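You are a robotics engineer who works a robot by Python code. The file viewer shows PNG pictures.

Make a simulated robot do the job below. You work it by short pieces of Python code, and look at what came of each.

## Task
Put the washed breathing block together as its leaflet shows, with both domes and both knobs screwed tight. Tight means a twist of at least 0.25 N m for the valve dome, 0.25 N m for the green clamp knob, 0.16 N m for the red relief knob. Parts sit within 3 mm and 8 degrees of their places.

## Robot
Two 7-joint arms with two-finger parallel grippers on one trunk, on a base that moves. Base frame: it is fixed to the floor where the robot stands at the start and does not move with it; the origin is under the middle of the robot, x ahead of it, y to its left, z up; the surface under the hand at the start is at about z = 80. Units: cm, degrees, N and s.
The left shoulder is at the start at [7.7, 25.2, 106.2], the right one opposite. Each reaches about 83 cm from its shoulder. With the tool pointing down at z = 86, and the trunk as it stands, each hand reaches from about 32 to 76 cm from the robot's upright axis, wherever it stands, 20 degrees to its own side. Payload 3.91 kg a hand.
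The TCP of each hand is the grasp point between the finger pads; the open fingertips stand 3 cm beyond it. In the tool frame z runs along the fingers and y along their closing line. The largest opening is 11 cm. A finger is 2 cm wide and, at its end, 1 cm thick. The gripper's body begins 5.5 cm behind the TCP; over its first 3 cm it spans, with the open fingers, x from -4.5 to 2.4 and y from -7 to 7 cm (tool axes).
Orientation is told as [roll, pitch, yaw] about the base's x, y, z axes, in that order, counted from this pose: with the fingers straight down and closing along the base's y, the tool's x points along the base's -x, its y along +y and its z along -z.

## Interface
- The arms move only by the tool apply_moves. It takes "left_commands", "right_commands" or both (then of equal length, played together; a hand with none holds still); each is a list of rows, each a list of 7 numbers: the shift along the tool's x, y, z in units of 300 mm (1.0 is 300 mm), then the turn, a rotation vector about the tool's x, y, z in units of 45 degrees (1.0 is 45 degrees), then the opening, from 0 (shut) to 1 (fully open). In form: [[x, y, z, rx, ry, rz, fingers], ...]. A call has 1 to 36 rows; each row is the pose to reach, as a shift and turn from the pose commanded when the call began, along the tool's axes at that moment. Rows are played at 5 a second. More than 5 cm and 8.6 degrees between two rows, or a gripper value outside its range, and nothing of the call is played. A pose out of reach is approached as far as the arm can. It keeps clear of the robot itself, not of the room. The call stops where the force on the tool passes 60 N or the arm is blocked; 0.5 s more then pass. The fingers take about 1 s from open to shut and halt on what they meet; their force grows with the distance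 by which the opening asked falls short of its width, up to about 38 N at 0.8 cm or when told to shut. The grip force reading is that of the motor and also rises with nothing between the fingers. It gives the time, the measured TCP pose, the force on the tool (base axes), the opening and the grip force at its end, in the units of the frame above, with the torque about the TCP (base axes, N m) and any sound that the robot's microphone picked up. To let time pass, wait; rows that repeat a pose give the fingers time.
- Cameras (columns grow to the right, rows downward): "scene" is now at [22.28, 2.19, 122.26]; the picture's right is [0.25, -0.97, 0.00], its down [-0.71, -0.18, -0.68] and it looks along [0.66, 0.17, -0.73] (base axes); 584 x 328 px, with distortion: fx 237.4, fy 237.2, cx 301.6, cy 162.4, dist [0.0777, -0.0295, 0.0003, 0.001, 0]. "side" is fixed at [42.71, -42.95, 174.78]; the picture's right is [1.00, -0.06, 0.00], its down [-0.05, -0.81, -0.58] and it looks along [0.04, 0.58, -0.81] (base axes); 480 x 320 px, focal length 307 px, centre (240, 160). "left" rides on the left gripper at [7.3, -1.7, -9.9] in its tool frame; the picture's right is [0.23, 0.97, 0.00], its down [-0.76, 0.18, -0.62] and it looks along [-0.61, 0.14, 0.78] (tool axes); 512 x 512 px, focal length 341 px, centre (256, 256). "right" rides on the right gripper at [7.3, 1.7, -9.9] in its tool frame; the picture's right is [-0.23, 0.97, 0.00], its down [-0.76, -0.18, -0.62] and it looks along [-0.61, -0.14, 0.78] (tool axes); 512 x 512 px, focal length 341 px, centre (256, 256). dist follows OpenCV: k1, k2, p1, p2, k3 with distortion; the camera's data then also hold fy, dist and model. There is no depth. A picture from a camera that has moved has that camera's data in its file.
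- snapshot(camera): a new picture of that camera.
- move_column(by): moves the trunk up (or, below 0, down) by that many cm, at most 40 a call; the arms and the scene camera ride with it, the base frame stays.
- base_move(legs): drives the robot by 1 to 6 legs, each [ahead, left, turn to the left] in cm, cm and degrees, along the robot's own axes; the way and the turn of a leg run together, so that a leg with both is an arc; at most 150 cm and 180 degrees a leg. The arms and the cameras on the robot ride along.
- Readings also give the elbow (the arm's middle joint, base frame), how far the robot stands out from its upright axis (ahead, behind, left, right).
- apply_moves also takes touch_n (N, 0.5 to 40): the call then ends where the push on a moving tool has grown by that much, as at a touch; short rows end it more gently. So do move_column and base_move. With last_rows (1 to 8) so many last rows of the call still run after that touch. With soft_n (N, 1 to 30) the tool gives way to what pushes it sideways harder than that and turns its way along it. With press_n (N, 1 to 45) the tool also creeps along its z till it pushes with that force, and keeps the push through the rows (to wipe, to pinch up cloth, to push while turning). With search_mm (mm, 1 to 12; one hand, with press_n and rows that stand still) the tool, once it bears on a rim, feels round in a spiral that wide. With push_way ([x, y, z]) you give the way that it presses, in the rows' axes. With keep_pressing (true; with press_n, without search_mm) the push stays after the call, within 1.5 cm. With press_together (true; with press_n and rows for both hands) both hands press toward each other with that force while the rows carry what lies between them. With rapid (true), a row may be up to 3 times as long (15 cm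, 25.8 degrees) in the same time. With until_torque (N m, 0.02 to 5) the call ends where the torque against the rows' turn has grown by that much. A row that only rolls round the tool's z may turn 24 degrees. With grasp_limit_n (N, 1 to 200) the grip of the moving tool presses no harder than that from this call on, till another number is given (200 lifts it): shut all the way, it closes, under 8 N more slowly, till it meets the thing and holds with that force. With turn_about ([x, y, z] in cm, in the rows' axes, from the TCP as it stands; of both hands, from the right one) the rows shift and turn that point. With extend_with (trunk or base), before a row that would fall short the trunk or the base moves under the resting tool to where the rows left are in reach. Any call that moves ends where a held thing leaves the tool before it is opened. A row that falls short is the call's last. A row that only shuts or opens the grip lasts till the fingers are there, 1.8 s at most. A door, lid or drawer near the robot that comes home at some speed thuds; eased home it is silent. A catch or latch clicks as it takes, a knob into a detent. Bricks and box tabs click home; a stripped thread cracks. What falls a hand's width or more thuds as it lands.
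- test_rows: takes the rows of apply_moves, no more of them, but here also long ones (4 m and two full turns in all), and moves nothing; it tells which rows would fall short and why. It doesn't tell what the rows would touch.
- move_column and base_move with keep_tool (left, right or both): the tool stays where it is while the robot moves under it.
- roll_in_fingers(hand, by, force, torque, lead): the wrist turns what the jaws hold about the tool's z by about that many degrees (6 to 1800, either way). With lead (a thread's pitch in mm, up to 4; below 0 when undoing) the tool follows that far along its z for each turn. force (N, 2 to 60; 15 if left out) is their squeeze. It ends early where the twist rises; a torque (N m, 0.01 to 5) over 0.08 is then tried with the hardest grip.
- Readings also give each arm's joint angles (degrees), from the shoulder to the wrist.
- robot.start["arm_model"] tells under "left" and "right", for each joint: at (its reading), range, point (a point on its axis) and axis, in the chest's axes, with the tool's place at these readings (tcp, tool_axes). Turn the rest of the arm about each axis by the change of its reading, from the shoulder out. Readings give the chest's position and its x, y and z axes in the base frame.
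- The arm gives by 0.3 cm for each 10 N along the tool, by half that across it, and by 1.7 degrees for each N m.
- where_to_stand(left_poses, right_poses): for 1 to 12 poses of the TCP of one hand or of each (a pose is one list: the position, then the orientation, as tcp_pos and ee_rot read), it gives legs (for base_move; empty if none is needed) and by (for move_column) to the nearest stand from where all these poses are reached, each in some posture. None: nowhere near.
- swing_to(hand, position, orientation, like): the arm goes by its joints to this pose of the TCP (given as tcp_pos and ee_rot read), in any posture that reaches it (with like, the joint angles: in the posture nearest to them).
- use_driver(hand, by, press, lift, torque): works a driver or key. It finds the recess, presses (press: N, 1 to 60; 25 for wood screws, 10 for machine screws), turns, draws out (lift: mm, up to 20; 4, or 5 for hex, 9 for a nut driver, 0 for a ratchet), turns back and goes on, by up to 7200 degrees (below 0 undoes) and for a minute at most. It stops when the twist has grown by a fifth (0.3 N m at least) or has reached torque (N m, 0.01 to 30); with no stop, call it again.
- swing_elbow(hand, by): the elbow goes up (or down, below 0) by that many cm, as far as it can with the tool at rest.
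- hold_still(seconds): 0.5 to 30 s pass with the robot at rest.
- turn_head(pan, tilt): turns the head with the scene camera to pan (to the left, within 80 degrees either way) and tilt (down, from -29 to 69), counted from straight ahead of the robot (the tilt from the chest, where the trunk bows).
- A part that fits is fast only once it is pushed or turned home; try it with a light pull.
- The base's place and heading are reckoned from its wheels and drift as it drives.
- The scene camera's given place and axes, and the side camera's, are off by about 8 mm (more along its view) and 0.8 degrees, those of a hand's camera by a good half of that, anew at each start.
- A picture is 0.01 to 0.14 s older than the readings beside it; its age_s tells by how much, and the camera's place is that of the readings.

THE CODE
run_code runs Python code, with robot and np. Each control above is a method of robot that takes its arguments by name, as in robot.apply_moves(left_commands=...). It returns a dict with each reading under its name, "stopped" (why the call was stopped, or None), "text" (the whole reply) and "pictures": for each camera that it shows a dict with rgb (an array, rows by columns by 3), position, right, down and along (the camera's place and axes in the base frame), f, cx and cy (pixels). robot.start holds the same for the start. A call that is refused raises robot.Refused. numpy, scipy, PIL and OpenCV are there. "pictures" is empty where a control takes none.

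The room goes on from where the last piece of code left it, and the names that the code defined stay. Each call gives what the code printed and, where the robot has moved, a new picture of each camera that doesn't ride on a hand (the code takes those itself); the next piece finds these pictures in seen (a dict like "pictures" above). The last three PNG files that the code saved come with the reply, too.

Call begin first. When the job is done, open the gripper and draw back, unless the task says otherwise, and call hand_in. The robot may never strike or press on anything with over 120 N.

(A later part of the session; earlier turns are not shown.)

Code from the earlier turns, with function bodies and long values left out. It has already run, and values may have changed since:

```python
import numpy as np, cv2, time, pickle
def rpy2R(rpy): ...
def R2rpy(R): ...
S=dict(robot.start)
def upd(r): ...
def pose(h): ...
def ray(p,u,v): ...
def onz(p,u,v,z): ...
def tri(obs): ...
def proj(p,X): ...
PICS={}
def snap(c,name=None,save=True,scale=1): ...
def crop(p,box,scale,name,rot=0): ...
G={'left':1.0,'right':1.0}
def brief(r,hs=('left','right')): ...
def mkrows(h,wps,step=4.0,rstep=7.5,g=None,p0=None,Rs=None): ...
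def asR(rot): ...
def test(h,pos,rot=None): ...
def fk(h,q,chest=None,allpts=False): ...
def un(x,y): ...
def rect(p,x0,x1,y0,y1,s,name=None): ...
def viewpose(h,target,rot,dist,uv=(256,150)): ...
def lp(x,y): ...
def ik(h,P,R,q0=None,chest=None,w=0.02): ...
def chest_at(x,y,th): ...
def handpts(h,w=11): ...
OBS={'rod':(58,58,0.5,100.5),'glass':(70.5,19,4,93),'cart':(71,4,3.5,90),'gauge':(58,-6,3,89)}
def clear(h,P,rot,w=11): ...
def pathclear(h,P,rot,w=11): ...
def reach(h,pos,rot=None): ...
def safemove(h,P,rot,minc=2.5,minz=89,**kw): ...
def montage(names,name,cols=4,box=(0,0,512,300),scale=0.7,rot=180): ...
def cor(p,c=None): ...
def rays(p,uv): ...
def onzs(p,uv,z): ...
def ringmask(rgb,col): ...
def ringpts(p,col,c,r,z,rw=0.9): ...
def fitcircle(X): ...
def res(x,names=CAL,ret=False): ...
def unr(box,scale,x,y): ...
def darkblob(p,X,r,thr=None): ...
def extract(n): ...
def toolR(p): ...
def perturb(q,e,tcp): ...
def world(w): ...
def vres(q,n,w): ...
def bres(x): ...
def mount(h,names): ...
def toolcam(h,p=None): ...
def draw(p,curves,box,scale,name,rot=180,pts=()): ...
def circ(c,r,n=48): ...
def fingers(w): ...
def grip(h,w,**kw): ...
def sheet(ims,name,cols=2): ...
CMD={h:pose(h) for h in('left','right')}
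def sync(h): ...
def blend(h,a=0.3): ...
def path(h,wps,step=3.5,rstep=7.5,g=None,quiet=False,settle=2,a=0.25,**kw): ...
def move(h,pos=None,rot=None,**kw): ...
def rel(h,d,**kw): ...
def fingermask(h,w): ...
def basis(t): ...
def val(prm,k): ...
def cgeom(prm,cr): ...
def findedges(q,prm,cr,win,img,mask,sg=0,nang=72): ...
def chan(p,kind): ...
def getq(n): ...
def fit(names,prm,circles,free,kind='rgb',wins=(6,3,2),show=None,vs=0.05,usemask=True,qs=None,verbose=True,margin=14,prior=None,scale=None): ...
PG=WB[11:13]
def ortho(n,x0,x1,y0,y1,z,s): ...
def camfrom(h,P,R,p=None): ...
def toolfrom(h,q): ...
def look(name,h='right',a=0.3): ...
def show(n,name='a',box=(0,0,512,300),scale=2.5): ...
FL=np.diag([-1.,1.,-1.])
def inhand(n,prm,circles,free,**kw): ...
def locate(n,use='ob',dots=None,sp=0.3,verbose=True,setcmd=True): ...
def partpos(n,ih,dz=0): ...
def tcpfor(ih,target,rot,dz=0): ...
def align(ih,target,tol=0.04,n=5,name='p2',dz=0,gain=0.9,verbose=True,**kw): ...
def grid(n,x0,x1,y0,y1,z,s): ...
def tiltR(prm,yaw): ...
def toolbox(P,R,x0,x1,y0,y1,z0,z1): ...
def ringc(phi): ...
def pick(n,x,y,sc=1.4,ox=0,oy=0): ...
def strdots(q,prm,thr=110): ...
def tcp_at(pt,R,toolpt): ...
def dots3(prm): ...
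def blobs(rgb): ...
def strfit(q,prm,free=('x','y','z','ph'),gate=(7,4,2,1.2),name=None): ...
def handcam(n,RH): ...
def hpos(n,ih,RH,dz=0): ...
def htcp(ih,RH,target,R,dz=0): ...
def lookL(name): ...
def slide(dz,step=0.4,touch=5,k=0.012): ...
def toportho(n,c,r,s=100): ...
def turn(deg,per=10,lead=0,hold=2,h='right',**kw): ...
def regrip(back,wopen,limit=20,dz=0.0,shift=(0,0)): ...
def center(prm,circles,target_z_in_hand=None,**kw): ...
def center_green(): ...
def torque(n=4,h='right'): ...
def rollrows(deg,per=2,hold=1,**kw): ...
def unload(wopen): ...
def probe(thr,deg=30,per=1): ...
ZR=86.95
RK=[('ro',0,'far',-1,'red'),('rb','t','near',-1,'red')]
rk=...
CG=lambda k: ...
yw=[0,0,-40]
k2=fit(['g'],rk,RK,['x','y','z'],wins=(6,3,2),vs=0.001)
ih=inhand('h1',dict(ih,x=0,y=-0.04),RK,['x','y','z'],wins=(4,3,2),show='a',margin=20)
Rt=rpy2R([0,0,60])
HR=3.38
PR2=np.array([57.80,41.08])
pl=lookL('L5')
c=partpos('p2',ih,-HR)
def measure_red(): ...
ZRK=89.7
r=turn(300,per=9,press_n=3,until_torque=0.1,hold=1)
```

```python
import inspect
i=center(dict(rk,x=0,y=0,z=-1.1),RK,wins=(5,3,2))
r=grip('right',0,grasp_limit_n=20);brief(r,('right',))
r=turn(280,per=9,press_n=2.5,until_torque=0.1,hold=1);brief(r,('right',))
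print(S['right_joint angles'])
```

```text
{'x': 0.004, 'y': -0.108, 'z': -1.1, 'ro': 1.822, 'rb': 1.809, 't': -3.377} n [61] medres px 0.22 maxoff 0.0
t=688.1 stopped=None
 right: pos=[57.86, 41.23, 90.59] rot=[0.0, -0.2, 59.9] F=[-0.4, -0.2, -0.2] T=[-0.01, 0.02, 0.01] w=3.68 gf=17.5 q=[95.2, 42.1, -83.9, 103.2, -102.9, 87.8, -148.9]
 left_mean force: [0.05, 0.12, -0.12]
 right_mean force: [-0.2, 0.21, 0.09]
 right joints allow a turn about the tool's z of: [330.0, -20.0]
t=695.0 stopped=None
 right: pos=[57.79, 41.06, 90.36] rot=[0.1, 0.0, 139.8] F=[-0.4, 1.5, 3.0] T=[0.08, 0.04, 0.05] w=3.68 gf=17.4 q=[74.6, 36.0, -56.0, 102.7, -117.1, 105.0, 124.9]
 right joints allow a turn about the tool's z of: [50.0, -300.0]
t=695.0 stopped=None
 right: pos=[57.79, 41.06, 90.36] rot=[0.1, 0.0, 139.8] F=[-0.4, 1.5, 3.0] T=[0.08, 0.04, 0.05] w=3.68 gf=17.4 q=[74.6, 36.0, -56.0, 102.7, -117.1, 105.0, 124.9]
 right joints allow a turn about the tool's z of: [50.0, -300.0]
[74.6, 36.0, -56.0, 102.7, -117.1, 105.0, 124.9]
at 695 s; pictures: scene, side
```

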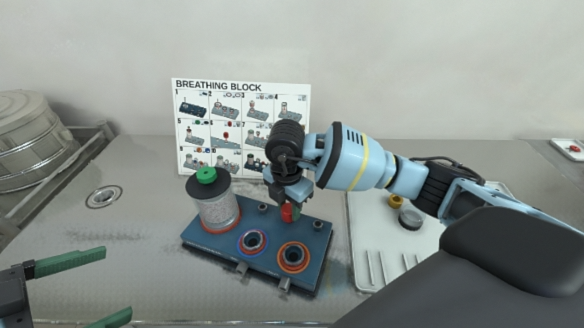

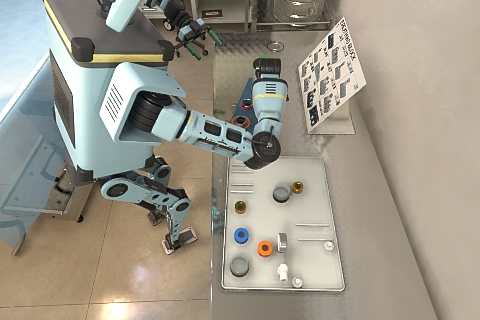

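```python
r=regrip(280,5.0,dz=0.15);brief(r,('right',))
f=measure_red()
i=center(dict(rk,x=0,y=0,z=-1.1),RK,wins=(5,3,2))
```

```text
t=699.6 stopped=None
 right: pos=[57.82, 41.18, 90.51] rot=[-0.1, 0.2, 60.1] F=[0.0, 0.5, -0.7] T=[0.02, 0.0, -0.03] w=4.99 gf=0.1 q=[95.3, 41.9, -84.3, 102.8, -102.9, 87.7, -149.1]
 left_mean force: [-0.14, -0.29, 0.15]
 right_mean force: [-0.24, -0.2, -0.38]
 right joints allow a turn about the tool's z of: [330.0, -20.0]
red knob [ 0.02  0.13 89.33] tcp [57.82 41.18 90.51]
{'x': -0.012, 'y': 0.017, 'z': -1.1, 'ro': 1.822, 'rb': 1.809, 't': -3.377} n [63] medres px 0.37 maxoff 0.0
at 700 s; pictures: scene, side
```

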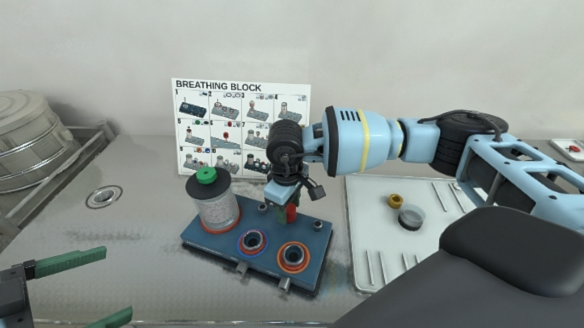

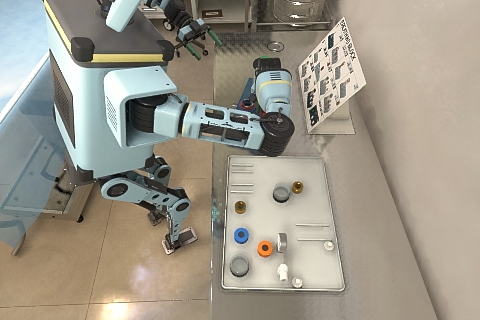

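```python
ZRK=89.3
r=grip('right',0,grasp_limit_n=20)
r=turn(280,per=8,press_n=2.5,until_torque=0.09,hold=1)
```

```text
t=709.0 stopped=None
 right: pos=[57.75, 41.21, 90.35] rot=[-0.1, 0.3, 139.8] F=[2.6, 0.1, 3.1] T=[-0.02, -0.07, 0.03] w=3.68 gf=17.6 q=[74.5, 36.1, -56.3, 102.8, -117.4, 104.8, 124.9]
 right joints allow a turn about the tool's z of: [50.0, -300.0]
at 709 s; pictures: scene, side
```

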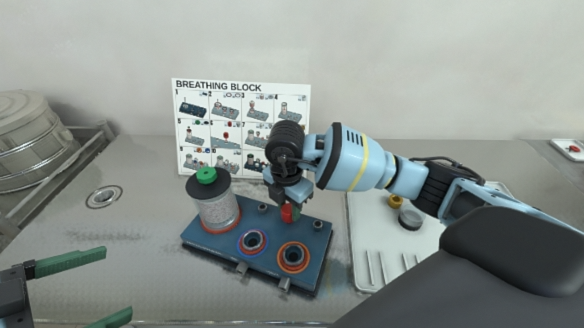

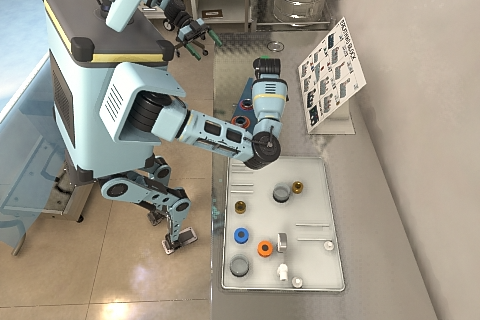

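```python
r=regrip(280,5.0,dz=0.05)
f=measure_red();ZRK=f['z']-0.1
i=center(dict(rk,x=0,y=0,z=-1.1),RK,wins=(5,3,2))
r=grip('right',0,grasp_limit_n=20)
r=turn(280,per=8,press_n=2.5,until_torque=0.09,hold=1)
```

```text
red knob [-0.09  0.1  89.15] tcp [57.59 41.19 90.32]
{'x': 0.005, 'y': -0.1, 'z': -1.1, 'ro': 1.822, 'rb': 1.809, 't': -3.377} n [62] medres px 0.29 maxoff 0.0
t=722.9 stopped=None
 right: pos=[57.85, 41.22, 90.21] rot=[-0.1, 0.4, 139.7] F=[2.1, -0.3, 1.4] T=[-0.02, 0.02, 0.02] w=3.65 gf=17.5 q=[74.5, 36.1, -56.5, 102.8, -117.5, 104.6, 124.8]
 right joints allow a turn about the tool's z of: [50.0, -300.0]
at 723 s; pictures: scene, side
```

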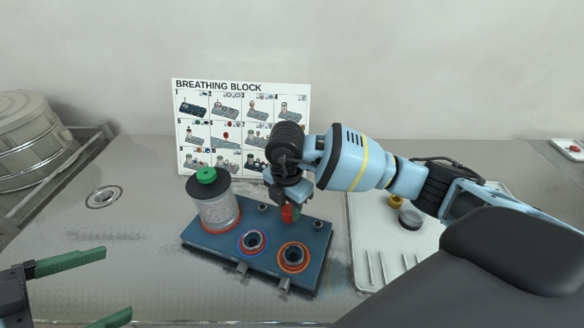

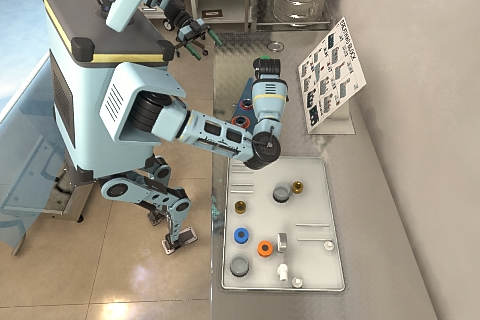

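```python
r=regrip(280,5.0,dz=0.05)
f=measure_red();ZRK=f['z']-0.1
lookL('L5');show('L5','a.png',box=(190,40,280,140))
i=center(dict(rk,x=0,y=0,z=-1.1),RK,wins=(5,3,2))
r=grip('right',0,grasp_limit_n=20)
r=turn(280,per=8,press_n=2.5,until_torque=0.09,hold=1)
```

```text
red knob [-0.08  0.11 89.  ] tcp [57.6  41.17 90.12]
{'x': 0.063, 'y': -0.083, 'z': -1.1, 'ro': 1.822, 'rb': 1.809, 't': -3.377} n [62] medres px 0.25 maxoff 0.0
t=737.4 stopped=stopped in row 36 (right hand): the torque grew by the amount asked; the commanded pose is now the measured one
 right: pos=[57.88, 41.18, 89.93] rot=[0.3, 0.1, 140.9] F=[0.7, -0.6, -0.3] T=[0.03, -0.01, -0.11] w=3.7 gf=17.0 q=[73.7, 35.6, -55.5, 102.4, -118.0, 105.1, 123.3]
 right joints allow a turn about the tool's z of: [50.0, -300.0]
 stopped in row 36 (right hand): the torque grew by the amount asked; the commanded pose is now the measured one
at 737 s; pictures: scene, side, a.png.png
```

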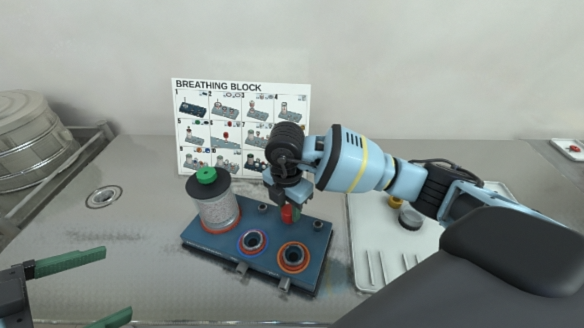

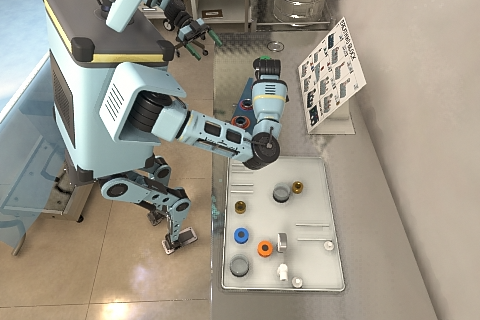

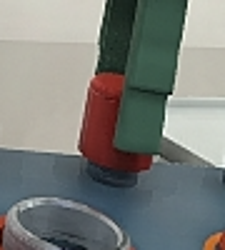

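```python
r=regrip(200,5.0,dz=0.0)
f=measure_red();ZRK=f['z']
i=center(dict(rk,x=0,y=0,z=-1.1),RK,wins=(5,3,2))
grip('right',0,grasp_limit_n=200);T,F=torque(2);print(T,F)
r,a=probe(0.1,deg=30,per=1)
```

```text
red knob [-0.02  0.05 88.89] tcp [57.76 41.17 90.01]
{'x': 0.012, 'y': -0.023, 'z': -1.1, 'ro': 1.822, 'rb': 1.809, 't': -3.377} n [63] medres px 0.26 maxoff 0.0
[ 0.02 -0.01 -0.01] [-0.2   0.04 -0.1 ]
stopped in row 2 (right hand): the torque grew by the amount asked; the commanded pose is now the measured one {'stopped in row 2 (right hand)': 'the torque grew by the amount asked; the commanded pose is now the measured one'}
thr 0.1 turned 1.1 stopped True Tz end -0.09 q7 -70.2 F [0.0, 0.1, 0.8] w 3.58
at 744 s; pictures: scene, side
```

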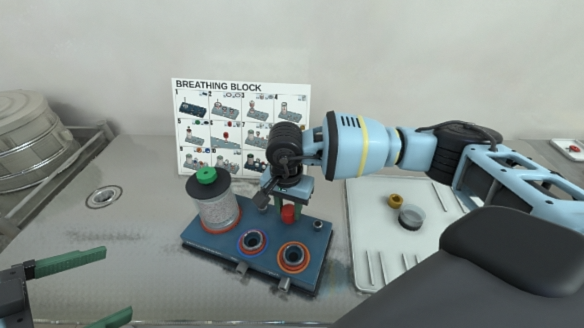

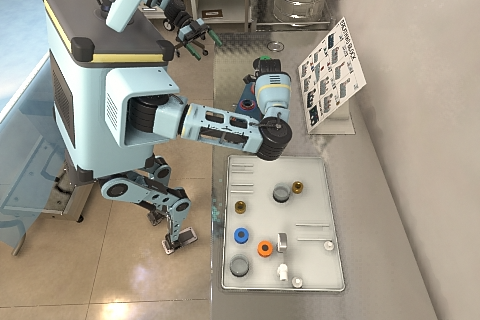

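```python
print(unload(4.6))
r,a=probe(0.15,deg=30,per=1)
print(unload(4.6))
for k in range(4):
    r=rollrows(1.5,hold=0);print(r['right_ft_torque'],r['right_wrist_force'],S['right_joint angles'][6])
    if r['right_ft_torque'][2]>0.2: break
```

```text
0.0
stopped in row 3 (right hand): the torque grew by the amount asked; the commanded pose is now the measured one {'stopped in row 3 (right hand)': 'the torque grew by the amount asked; the commanded pose is now the measured one'}
thr 0.15 turned 1.8 stopped True Tz end 0.01 q7 -68.9 F [0.1, 0.4, 0.7] w 3.61
0.005
[-0.01, 0.0, 0.17] [-0.3, 0.0, 0.1] -67.7
[0.03, 0.02, 0.2] [-0.2, 0.0, 0.2] -66.1
[-0.03, -0.02, 0.19] [0.6, -0.8, -0.2] -65.0
[-0.01, 0.02, 0.21] [0.3, -0.4, 0.8] -63.4
at 752 s; pictures: scene, side
```

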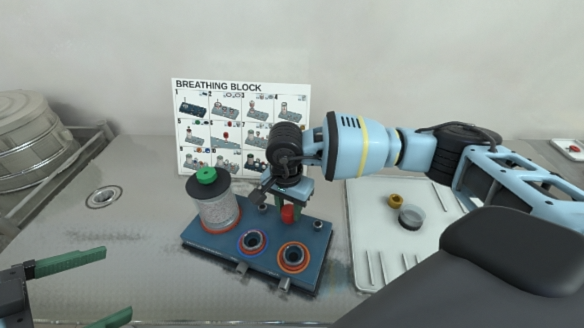

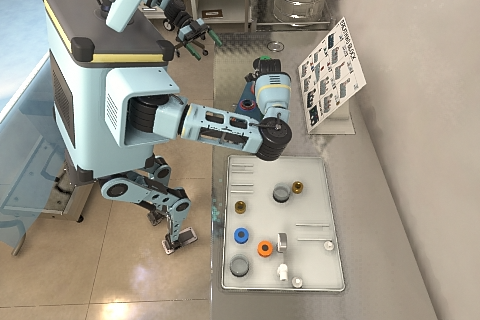

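```python
vals=[]
for k in range(8):
    r=rollrows(1.5,hold=0);vals.append(r['right_ft_torque'][2]);print(r['right_ft_torque'],r['right_wrist_force'],S['right_joint angles'][6])
    if len(vals)>=2 and np.mean(vals[-2:])>=0.225: break
```

```text
[0.0, -0.01, 0.24] [0.2, -0.1, 0.2] -61.8
[-0.01, 0.0, 0.25] [0.3, -0.7, 0.1] -60.4
at 753 s; pictures: scene, side
```

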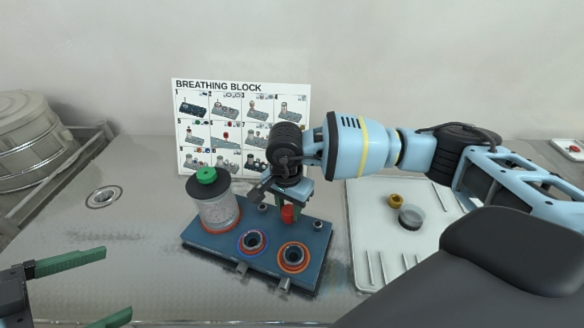

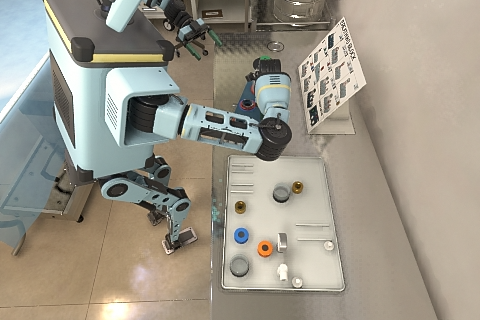

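```python
grip('right',6.5,grasp_limit_n=20)
r=rel('right',[0,0,8],step=1.5);
print(OBS)
lookL('L5');show('L5','a',box=(100,0,460,290))
```

```text
t=755.5 stopped=None
 right: pos=[57.78, 41.17, 97.99] rot=[-0.2, -0.1, -30.3] F=[-0.5, -0.2, -0.5] T=[-0.02, 0.0, -0.02] w=6.5 gf=0.0 q=[96.6, 41.3, -73.5, 104.8, -99.1, 99.4, -58.1]
 left_mean force: [-0.04, -0.16, -0.16]
 right_mean force: [0.18, 0.13, 0.17]
 right joints allow a turn about the tool's z of: [230.0, -110.0]
{'rod': (58.6, 58.5, 4.8, 101.2), 'gauge': (58, -6, 3, 89)}
at 756 s; pictures: scene, side, a.png
```

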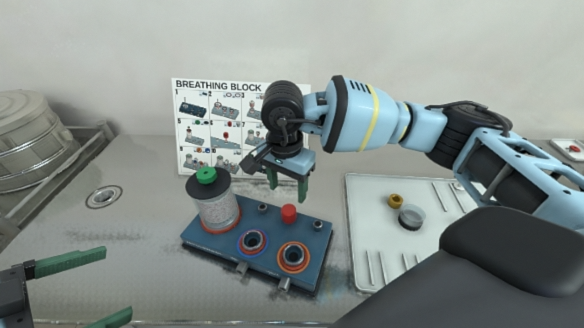

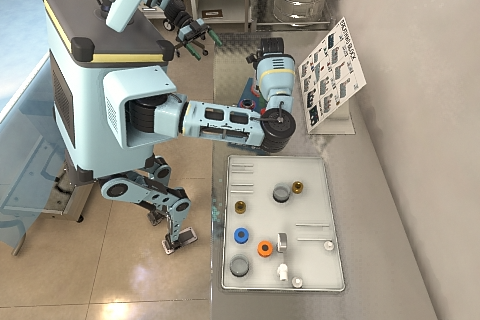

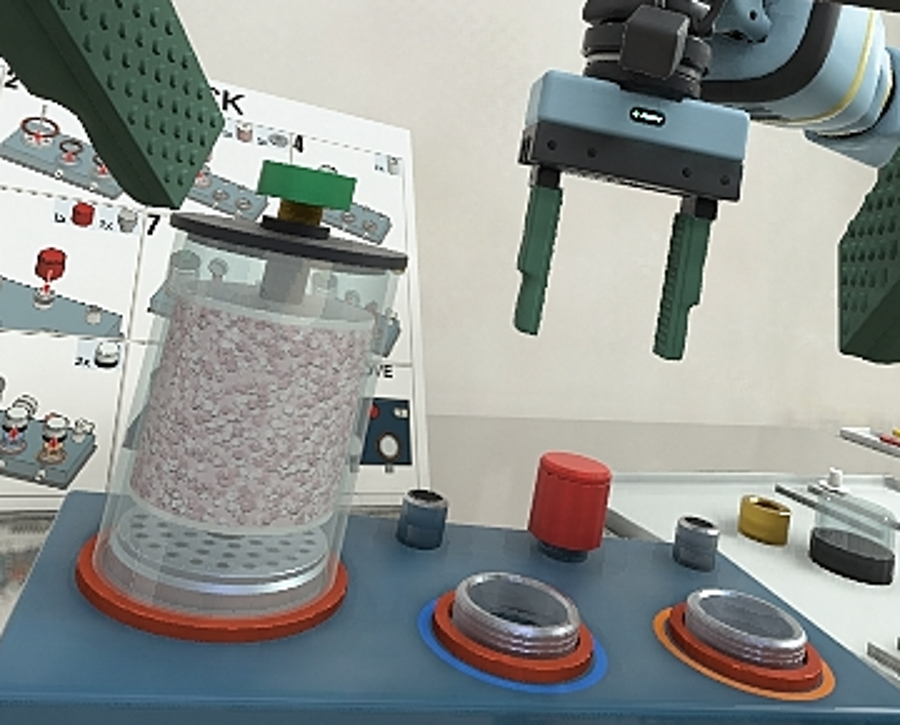

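```python
OBS={'lid':(58.6,58.46,4.8,98.2),'knob':(58.6,58.46,2.3,101.2),'red':(57.8,41.1,1.9,89.0),'gauge':(57.8,-10.5,3,88.6)}
r=path('right',[([58,25,100],(0,0,-30)),([58,0,99],(0,0,-30)),([56,-12,96],(0,0,-30))],g=6.5/11)
look('g1');show('g1','a',scale=1.8)
```

```text
t=759.5 stopped=None
 right: pos=[55.9, -11.97, 95.88] rot=[0.1, -0.1, -29.8] F=[-0.3, 0.2, 0.6] T=[0.0, -0.04, -0.03] w=6.5 gf=0.1 q=[88.6, 120.3, -85.8, 108.0, -83.7, 71.5, -132.6]
 left_mean force: [-0.28, 0.22, -0.55]
 right_mean force: [0.5, -0.18, 0.11]
 right joints allow a turn about the tool's z of: [360.0, -40.0]
at 759 s; pictures: scene, side, a.png
```

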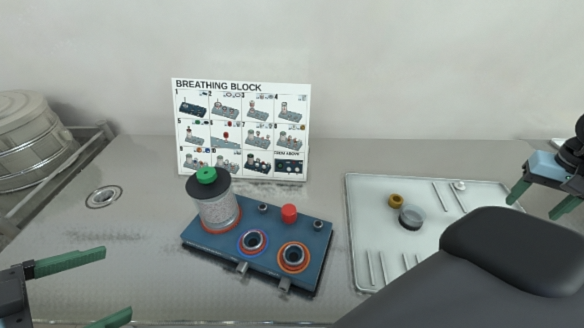

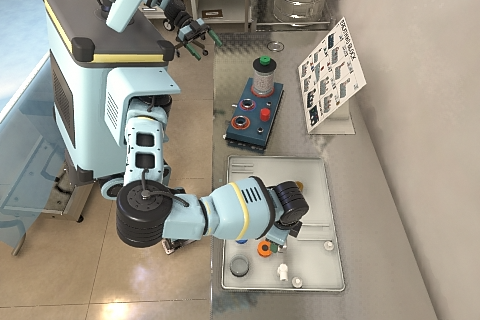

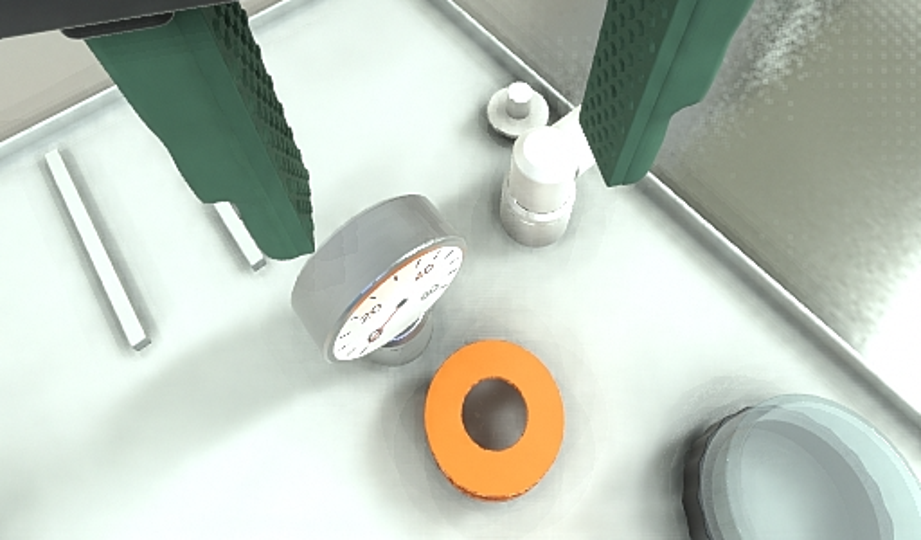

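```python
def viewat(name,target,yaw,back=3,z=94.5):
    R=rpy2R((0,0,yaw));P=np.array([target[0],target[1],z])+R[:,0]*back
    return P,R
G['right']=1.0
cur=-30
for nm,yaw in [('g2',-90),('g3',-150),('g4',-210),('g5',-272)]:
    P,R=viewat(nm,(57.8,-12),yaw,back=4,z=95)
    ok=safemove('right',P,(0,0,yaw),minz=90)
    print(nm,ok,S['right_joint angles'])
    if not ok: break
    look(nm)
montage(['g2','g3','g4','g5'],'a',2,1.4)
```

```text
g2 True [86.3, 114.8, -83.5, 109.5, -85.6, 71.5, -65.1]
g3 True [85.3, 110.6, -81.7, 100.0, -83.5, 72.4, -10.2]
g4 True [83.5, 112.2, -81.8, 94.7, -80.8, 71.2, 42.2]
g5 True [81.2, 118.2, -84.8, 98.3, -78.5, 66.6, 101.0]
Traceback (most recent call last):
  File "code118", line 12, in <module>
    montage(['g2','g3','g4','g5'],'a',2,1.4)
    ~~~~~~~^^^^^^^^^^^^^^^^^^^^^^^^^^^^^^^^^
  File "code20", line 46, in montage
    ims=[Image.fromarray(PICS[n]['rgb']).crop(box).rotate(rot) for n in names]
         ~~~~~~~~~~~~~~~~~~~~~~~~~~~~~~~~~~~~^^^^^
TypeError: 'float' object is not subscriptable
at 769 s; pictures: scene, side
```

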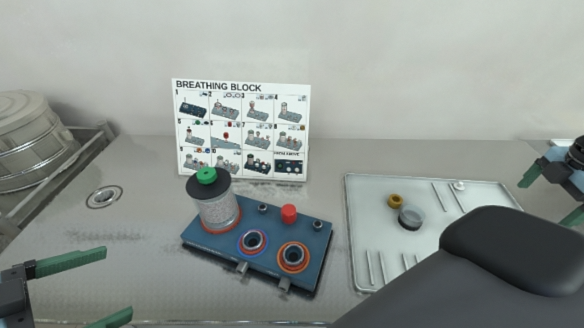

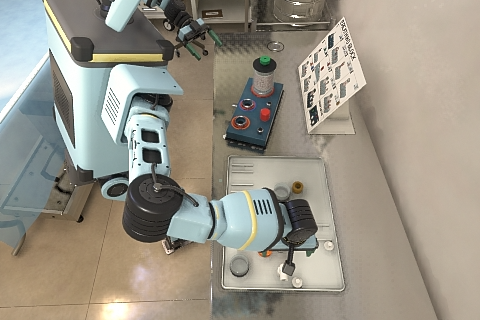

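```python
montage(['g2','g3','g4','g5'],'a',cols=2,scale=1.4)
```

```text
at 769 s; pictures: a.png
```

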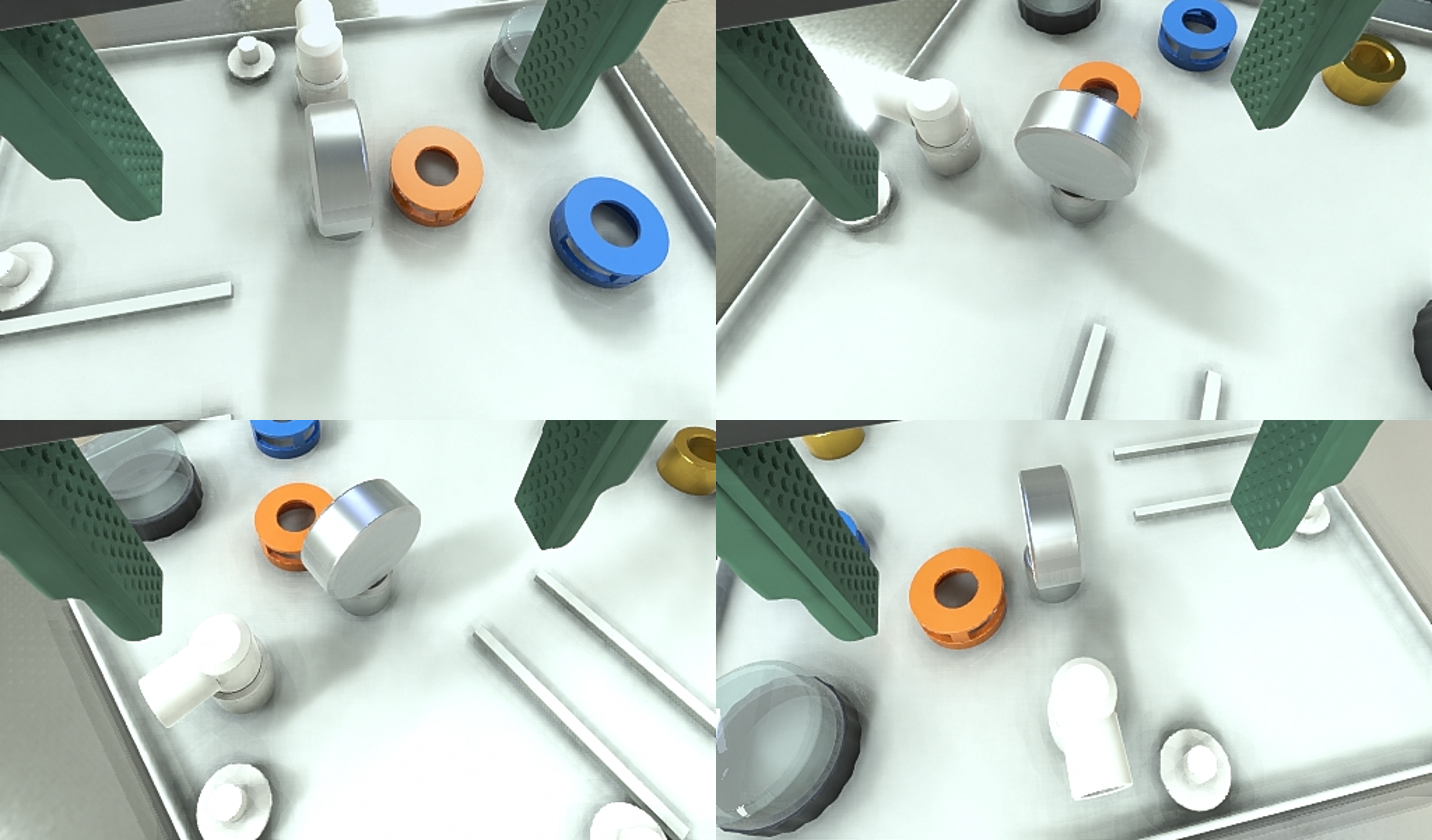

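```python
def xq(q,Rm,o):
    q=dict(q);q['position']=Rm.T@(np.array(q['position'])-o)
    for k in('right','down','along'): q[k]=Rm.T@np.array(q[k])
    return q
def dialframe(hd):
    n=np.array([np.cos(np.radians(hd)),np.sin(np.radians(hd)),0]);up=np.array([0,0,1.]);return np.c_[np.cross(up,n),up,n]
def gaugecurves(c,hd,r=2.7,t=1.05,rs=1.35,zb=-5.44,zs=-3.6):
    Rm=dialframe(hd);a=np.linspace(0,2*np.pi,60);out=[]
    for s in(-1,1): out.append(np.array(c)+(np.c_[r*np.cos(a),r*np.sin(a),0*a+s*t])@Rm.T)
    out.append((circ(np.array(c)+[0,0,zb],rs),(255,0,0)));out.append((circ(np.array(c)+[0,0,zs],rs),(0,255,0)))
    return out
def multi(names,curves,c,hw=55,file='a',cols=3,size=460,pts=()):
    ims=[]
    for n in names:
        q=dict(getq(n),rgb=PICS[n]['rgb']);u,v=proj(q,c)[0];u=int(u);v=int(v)
        ims.append(draw(q,curves,(u-hw,v-hw,u+hw,v+hw),size/(2*hw),None,pts=pts))
    sheet(ims,file,cols)
multi(['g1','g2','g3','g4','g5'],gaugecurves((57.8,-10.5,85.79),178),(57.8,-10.5,84.5),hw=65)
```

```text
at 769 s; pictures: a.png
```

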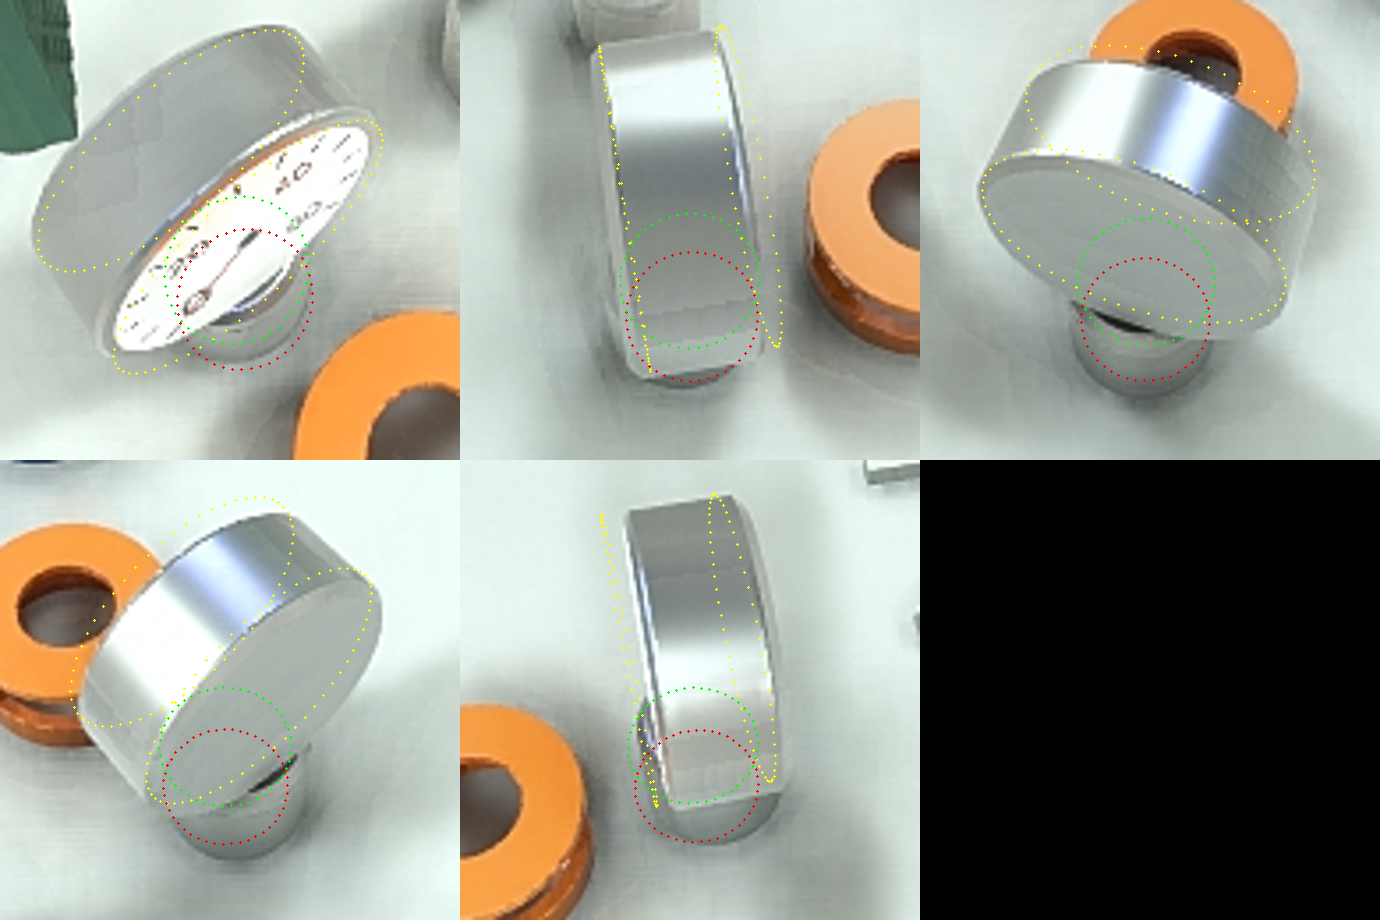

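```python
gs=fit(['g1','g2','g3','g4','g5'],dict(x=58.05,y=-10.5,z=80.38,r=1.45),[('r',0,'near',1,'gray')],['x','y','r'],wins=(3,2,2),show='b',vs=0.03)
o=np.array([58.05,-10.5,85.79]);Rm=dialframe(180)
names=['g1','g3','g4','g5','g2']
qs=[xq(getq(n),Rm,o) for n in names]
gd=fit(names,dict(x=0,y=0,z=0,tx=0,ty=0,r=2.7,tf=0.95,tb=-0.95),[('r','tf','all'),('r','tb','all')],['x','y','tx','r','tf','tb'],qs=qs,wins=(3,2,2),show='c',vs=0.03)
```

```text
{'x': 58.117, 'y': -10.519, 'z': 80.38, 'r': 1.514} n [24, 22, 25, 27, 28] medres px 0.26 maxoff 0.03
{'x': 0.017, 'y': -0.173, 'z': 0, 'tx': -0.068, 'ty': 0, 'r': 2.803, 'tf': 0.984, 'tb': -0.957} n [112, 106, 117, 101, 80] medres px 0.43 maxoff 0.04
at 769 s; pictures: b.png, c.png
```

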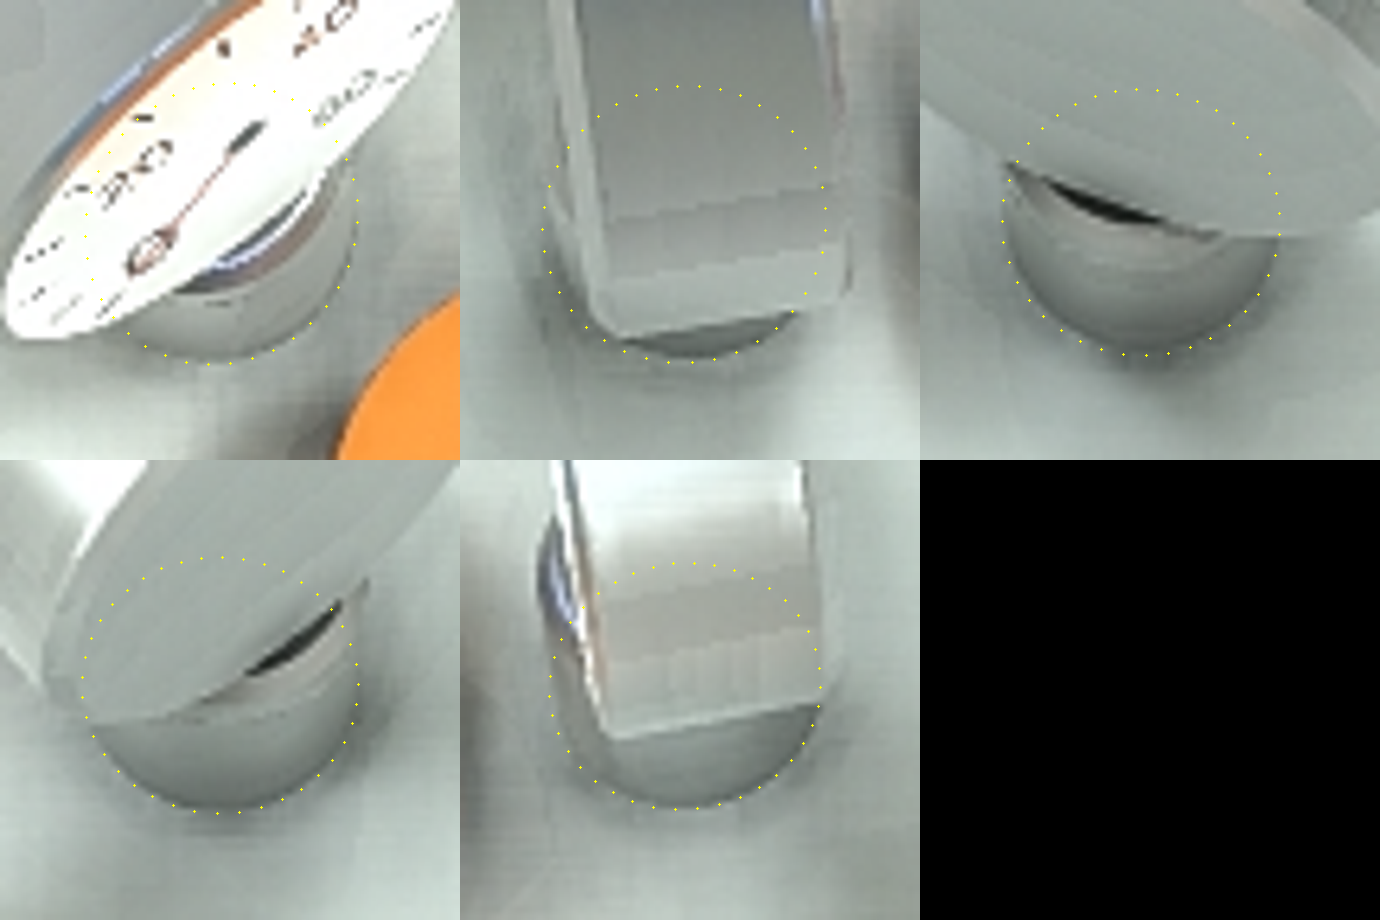

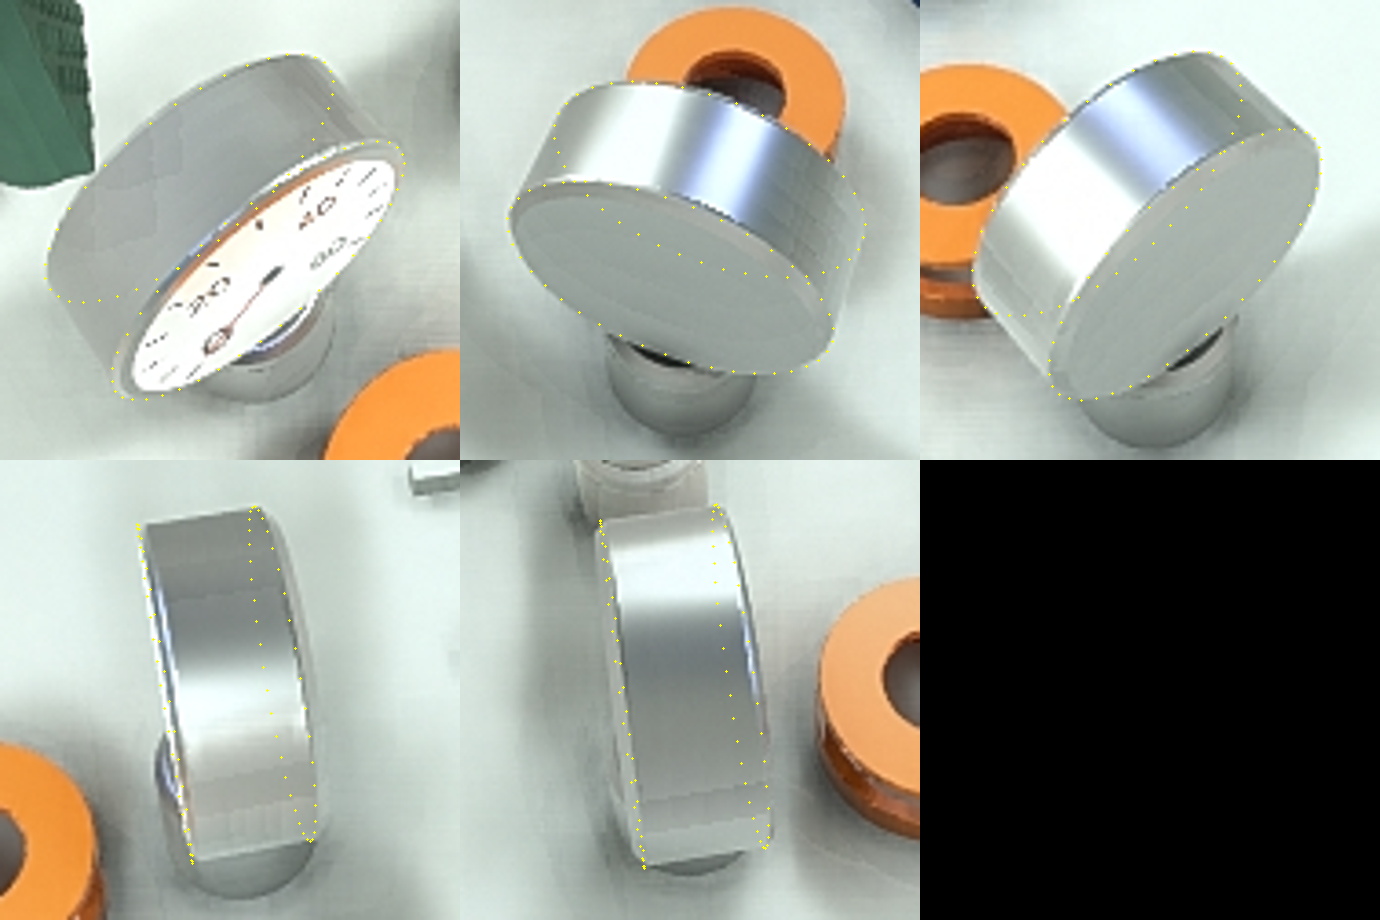

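```python
GC=np.array([58.07,-10.52,85.62]);GH=176.1
yawg=GH-90-360
r=move('right',[GC[0],GC[1],93],(0,0,yawg),g=4.6/11,quiet=True)
look('g6')
r=move('right',[GC[0],GC[1],88.45],step=0.5,touch_n=3)
look('g7')
multi(['g6','g7'],gaugecurves(GC,GH,r=2.8,t=0.97,rs=1.5,zb=-5.25),GC-[0,0,0.5],hw=100,cols=2,size=700)
```

```text
t=772.5 stopped=None
 right: pos=[58.31, -10.51, 88.37] rot=[0.1, 0.2, 86.2] F=[0.5, 0.2, 0.4] T=[0.0, 0.02, -0.02] w=4.55 gf=0.0 q=[77.6, 111.2, -88.8, 102.9, -84.3, 57.5, 114.5]
 left_mean force: [0.04, 0.47, 0.4]
 right_mean force: [-0.15, -0.36, -0.38]
 right joints allow a turn about the tool's z of: [50.0, -280.0]
at 773 s; pictures: scene, side, a.png
```

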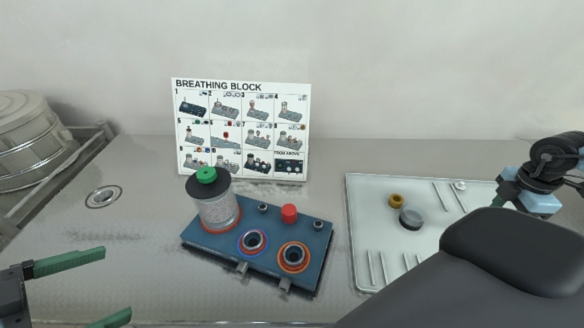

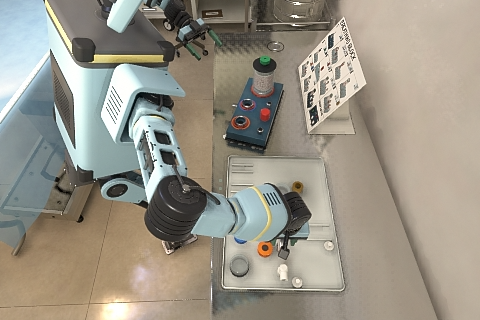

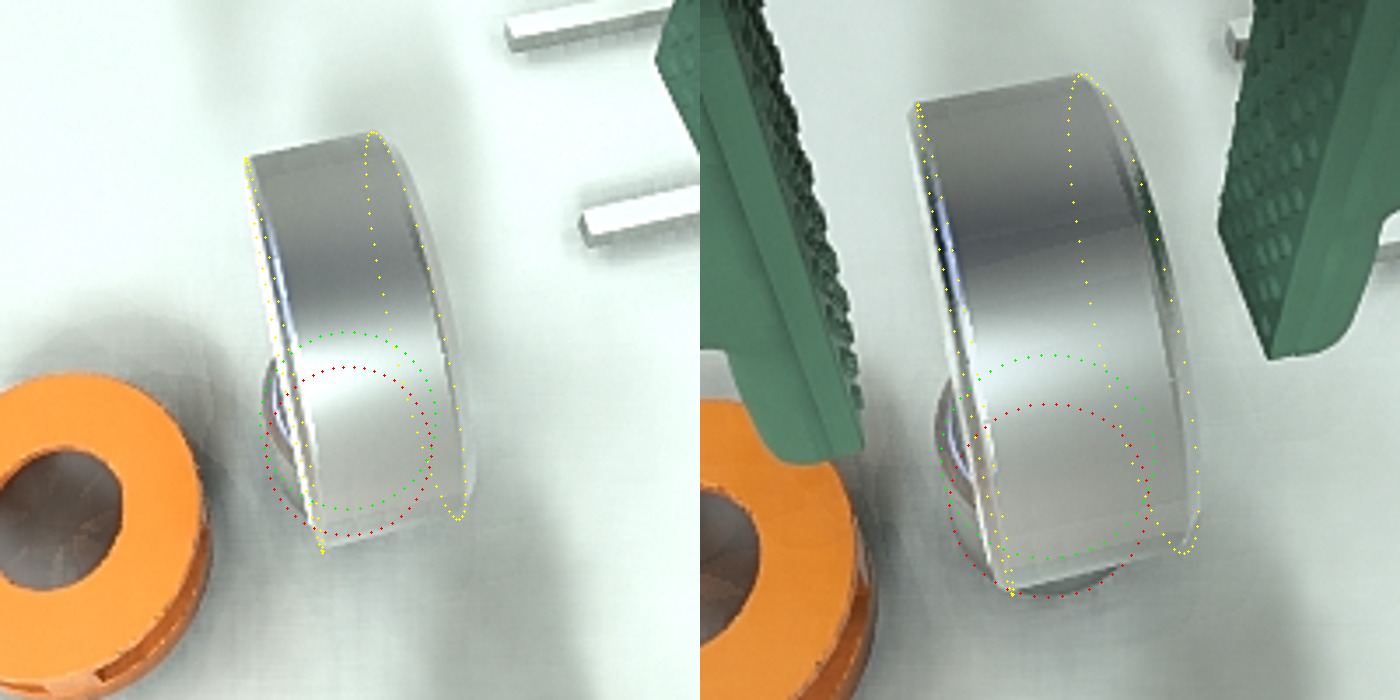

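```python
print(CMD['right'][0],PICS['g7']['P'])
r=grip('right',0,grasp_limit_n=14);brief(r,('right',))
look('g8')
r=grip('right',0,grasp_limit_n=25)
Pg0=CMD['right'][0].copy()
r=rel('right',[0,0,6],step=1.0)
look('g9')
ims=[]
for n in('g8','g9'):
    p=PICS[n];q=dict(camfrom('right',np.zeros(3),FL,p),rgb=p['rgb'])
    # tool-frame model
    ims.append(draw(q,gaugecurves((0,0,-2.83),90,r=2.8,t=0.97,rs=1.5,zb=-5.25),(150,40,350,240),3.5,None))
sheet(ims,'a',2);print(FL)
```

```text
[ 58.12 -10.52  88.43] [ 58.12 -10.52  88.43]
t=775.0 stopped=None
 right: pos=[58.31, -10.52, 88.37] rot=[0.1, 0.2, 86.2] F=[0.1, -0.1, 1.1] T=[0.0, 0.03, -0.01] w=2.15 gf=10.7 q=[77.6, 111.2, -88.8, 102.9, -84.3, 57.6, 114.5]
 left_mean force: [0.0, 0.02, 0.13]
 right_mean force: [-0.13, 0.16, -0.16]
 right joints allow a turn about the tool's z of: [50.0, -280.0]
t=777.2 stopped=None
 right: pos=[58.15, -10.54, 94.48] rot=[0.1, 0.2, 86.2] F=[-0.3, 1.0, -1.2] T=[0.03, 0.0, 0.0] w=2.16 gf=21.9 q=[80.0, 115.7, -81.7, 105.8, -82.3, 67.1, 113.8]
 left_mean force: [-0.28, -0.05, -0.15]
 right_mean force: [0.05, -0.26, -0.61]
 right joints allow a turn about the tool's z of: [60.0, -280.0]
[[-1.  0.  0.]
 [ 0.  1.  0.]
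 [ 0.  0. -1.]]
at 777 s; pictures: scene, side, a.png
```

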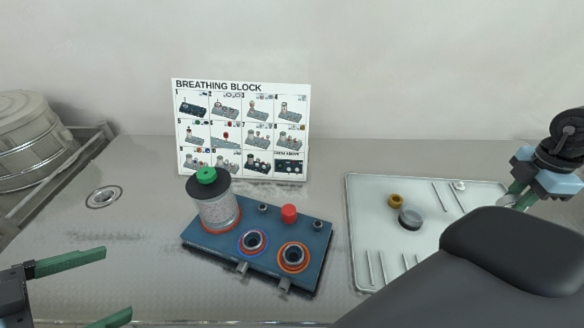

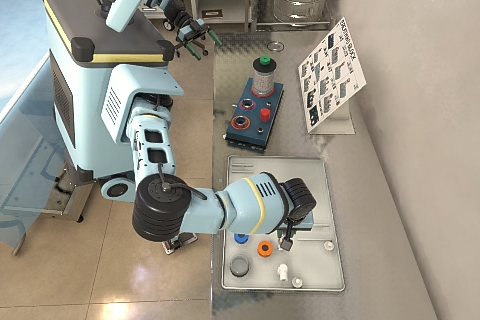

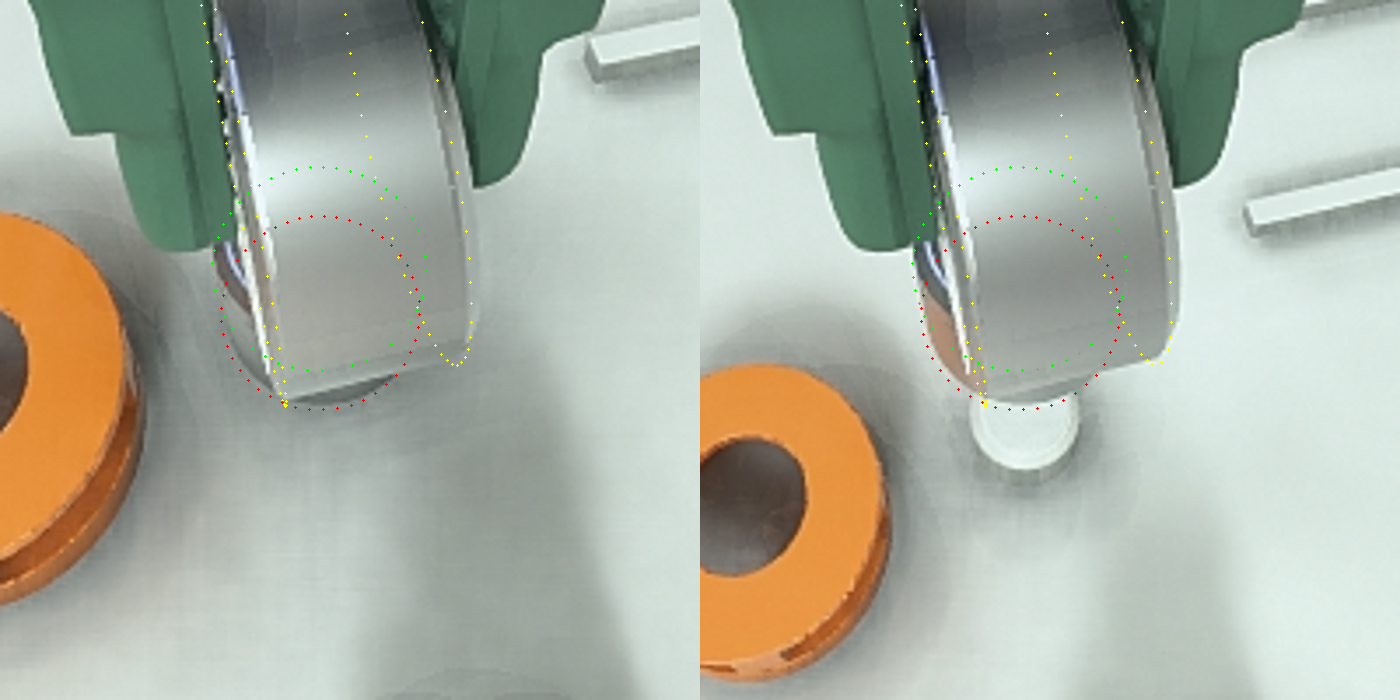

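```python
r=path('right',[([58,-8,100],(0,0,-273.9)),([58,-4,101],(0,0,-180)),([58,5,101],(0,0,-90)),([58,25,101],(0,0,-20)),([58,36,101],(0,0,40)),([59.5,44,100],(0,0,70.6))],quiet=True)
brief(r,('right',))
r=move('right',[PG[0],PG[1],98],(0,0,70.6),step=1.5)
look('p1');lookL('L5')
show('p1','a',scale=1.8);show('L5','b',box=(150,0,410,220))
```

```text
t=788.4 stopped=None
 right: pos=[59.5, 44.13, 100.0] rot=[-0.2, -0.2, 70.6] F=[-0.6, 0.2, -1.4] T=[-0.01, 0.0, 0.02] w=2.16 gf=22.6 q=[101.2, 36.6, -74.8, 97.5, -97.4, 99.7, -161.1]
 left_mean force: [-0.17, 0.04, 0.28]
 right_mean force: [0.35, 0.12, -0.88]
 right joints allow a turn about the tool's z of: [330.0, -10.0]
t=790.0 stopped=None
 right: pos=[60.13, 48.21, 98.05] rot=[-0.2, -0.2, 70.6] F=[-0.5, -0.3, -0.4] T=[-0.04, 0.02, -0.04] w=2.16 gf=21.6 q=[100.6, 29.8, -76.5, 89.0, -100.0, 97.5, -162.8]
 left_mean force: [0.16, 0.36, 0.2]
 right_mean force: [0.06, 0.25, -1.07]
 right joints allow a turn about the tool's z of: [340.0, -10.0]
at 790 s; pictures: scene, side, a.png, b.png
```

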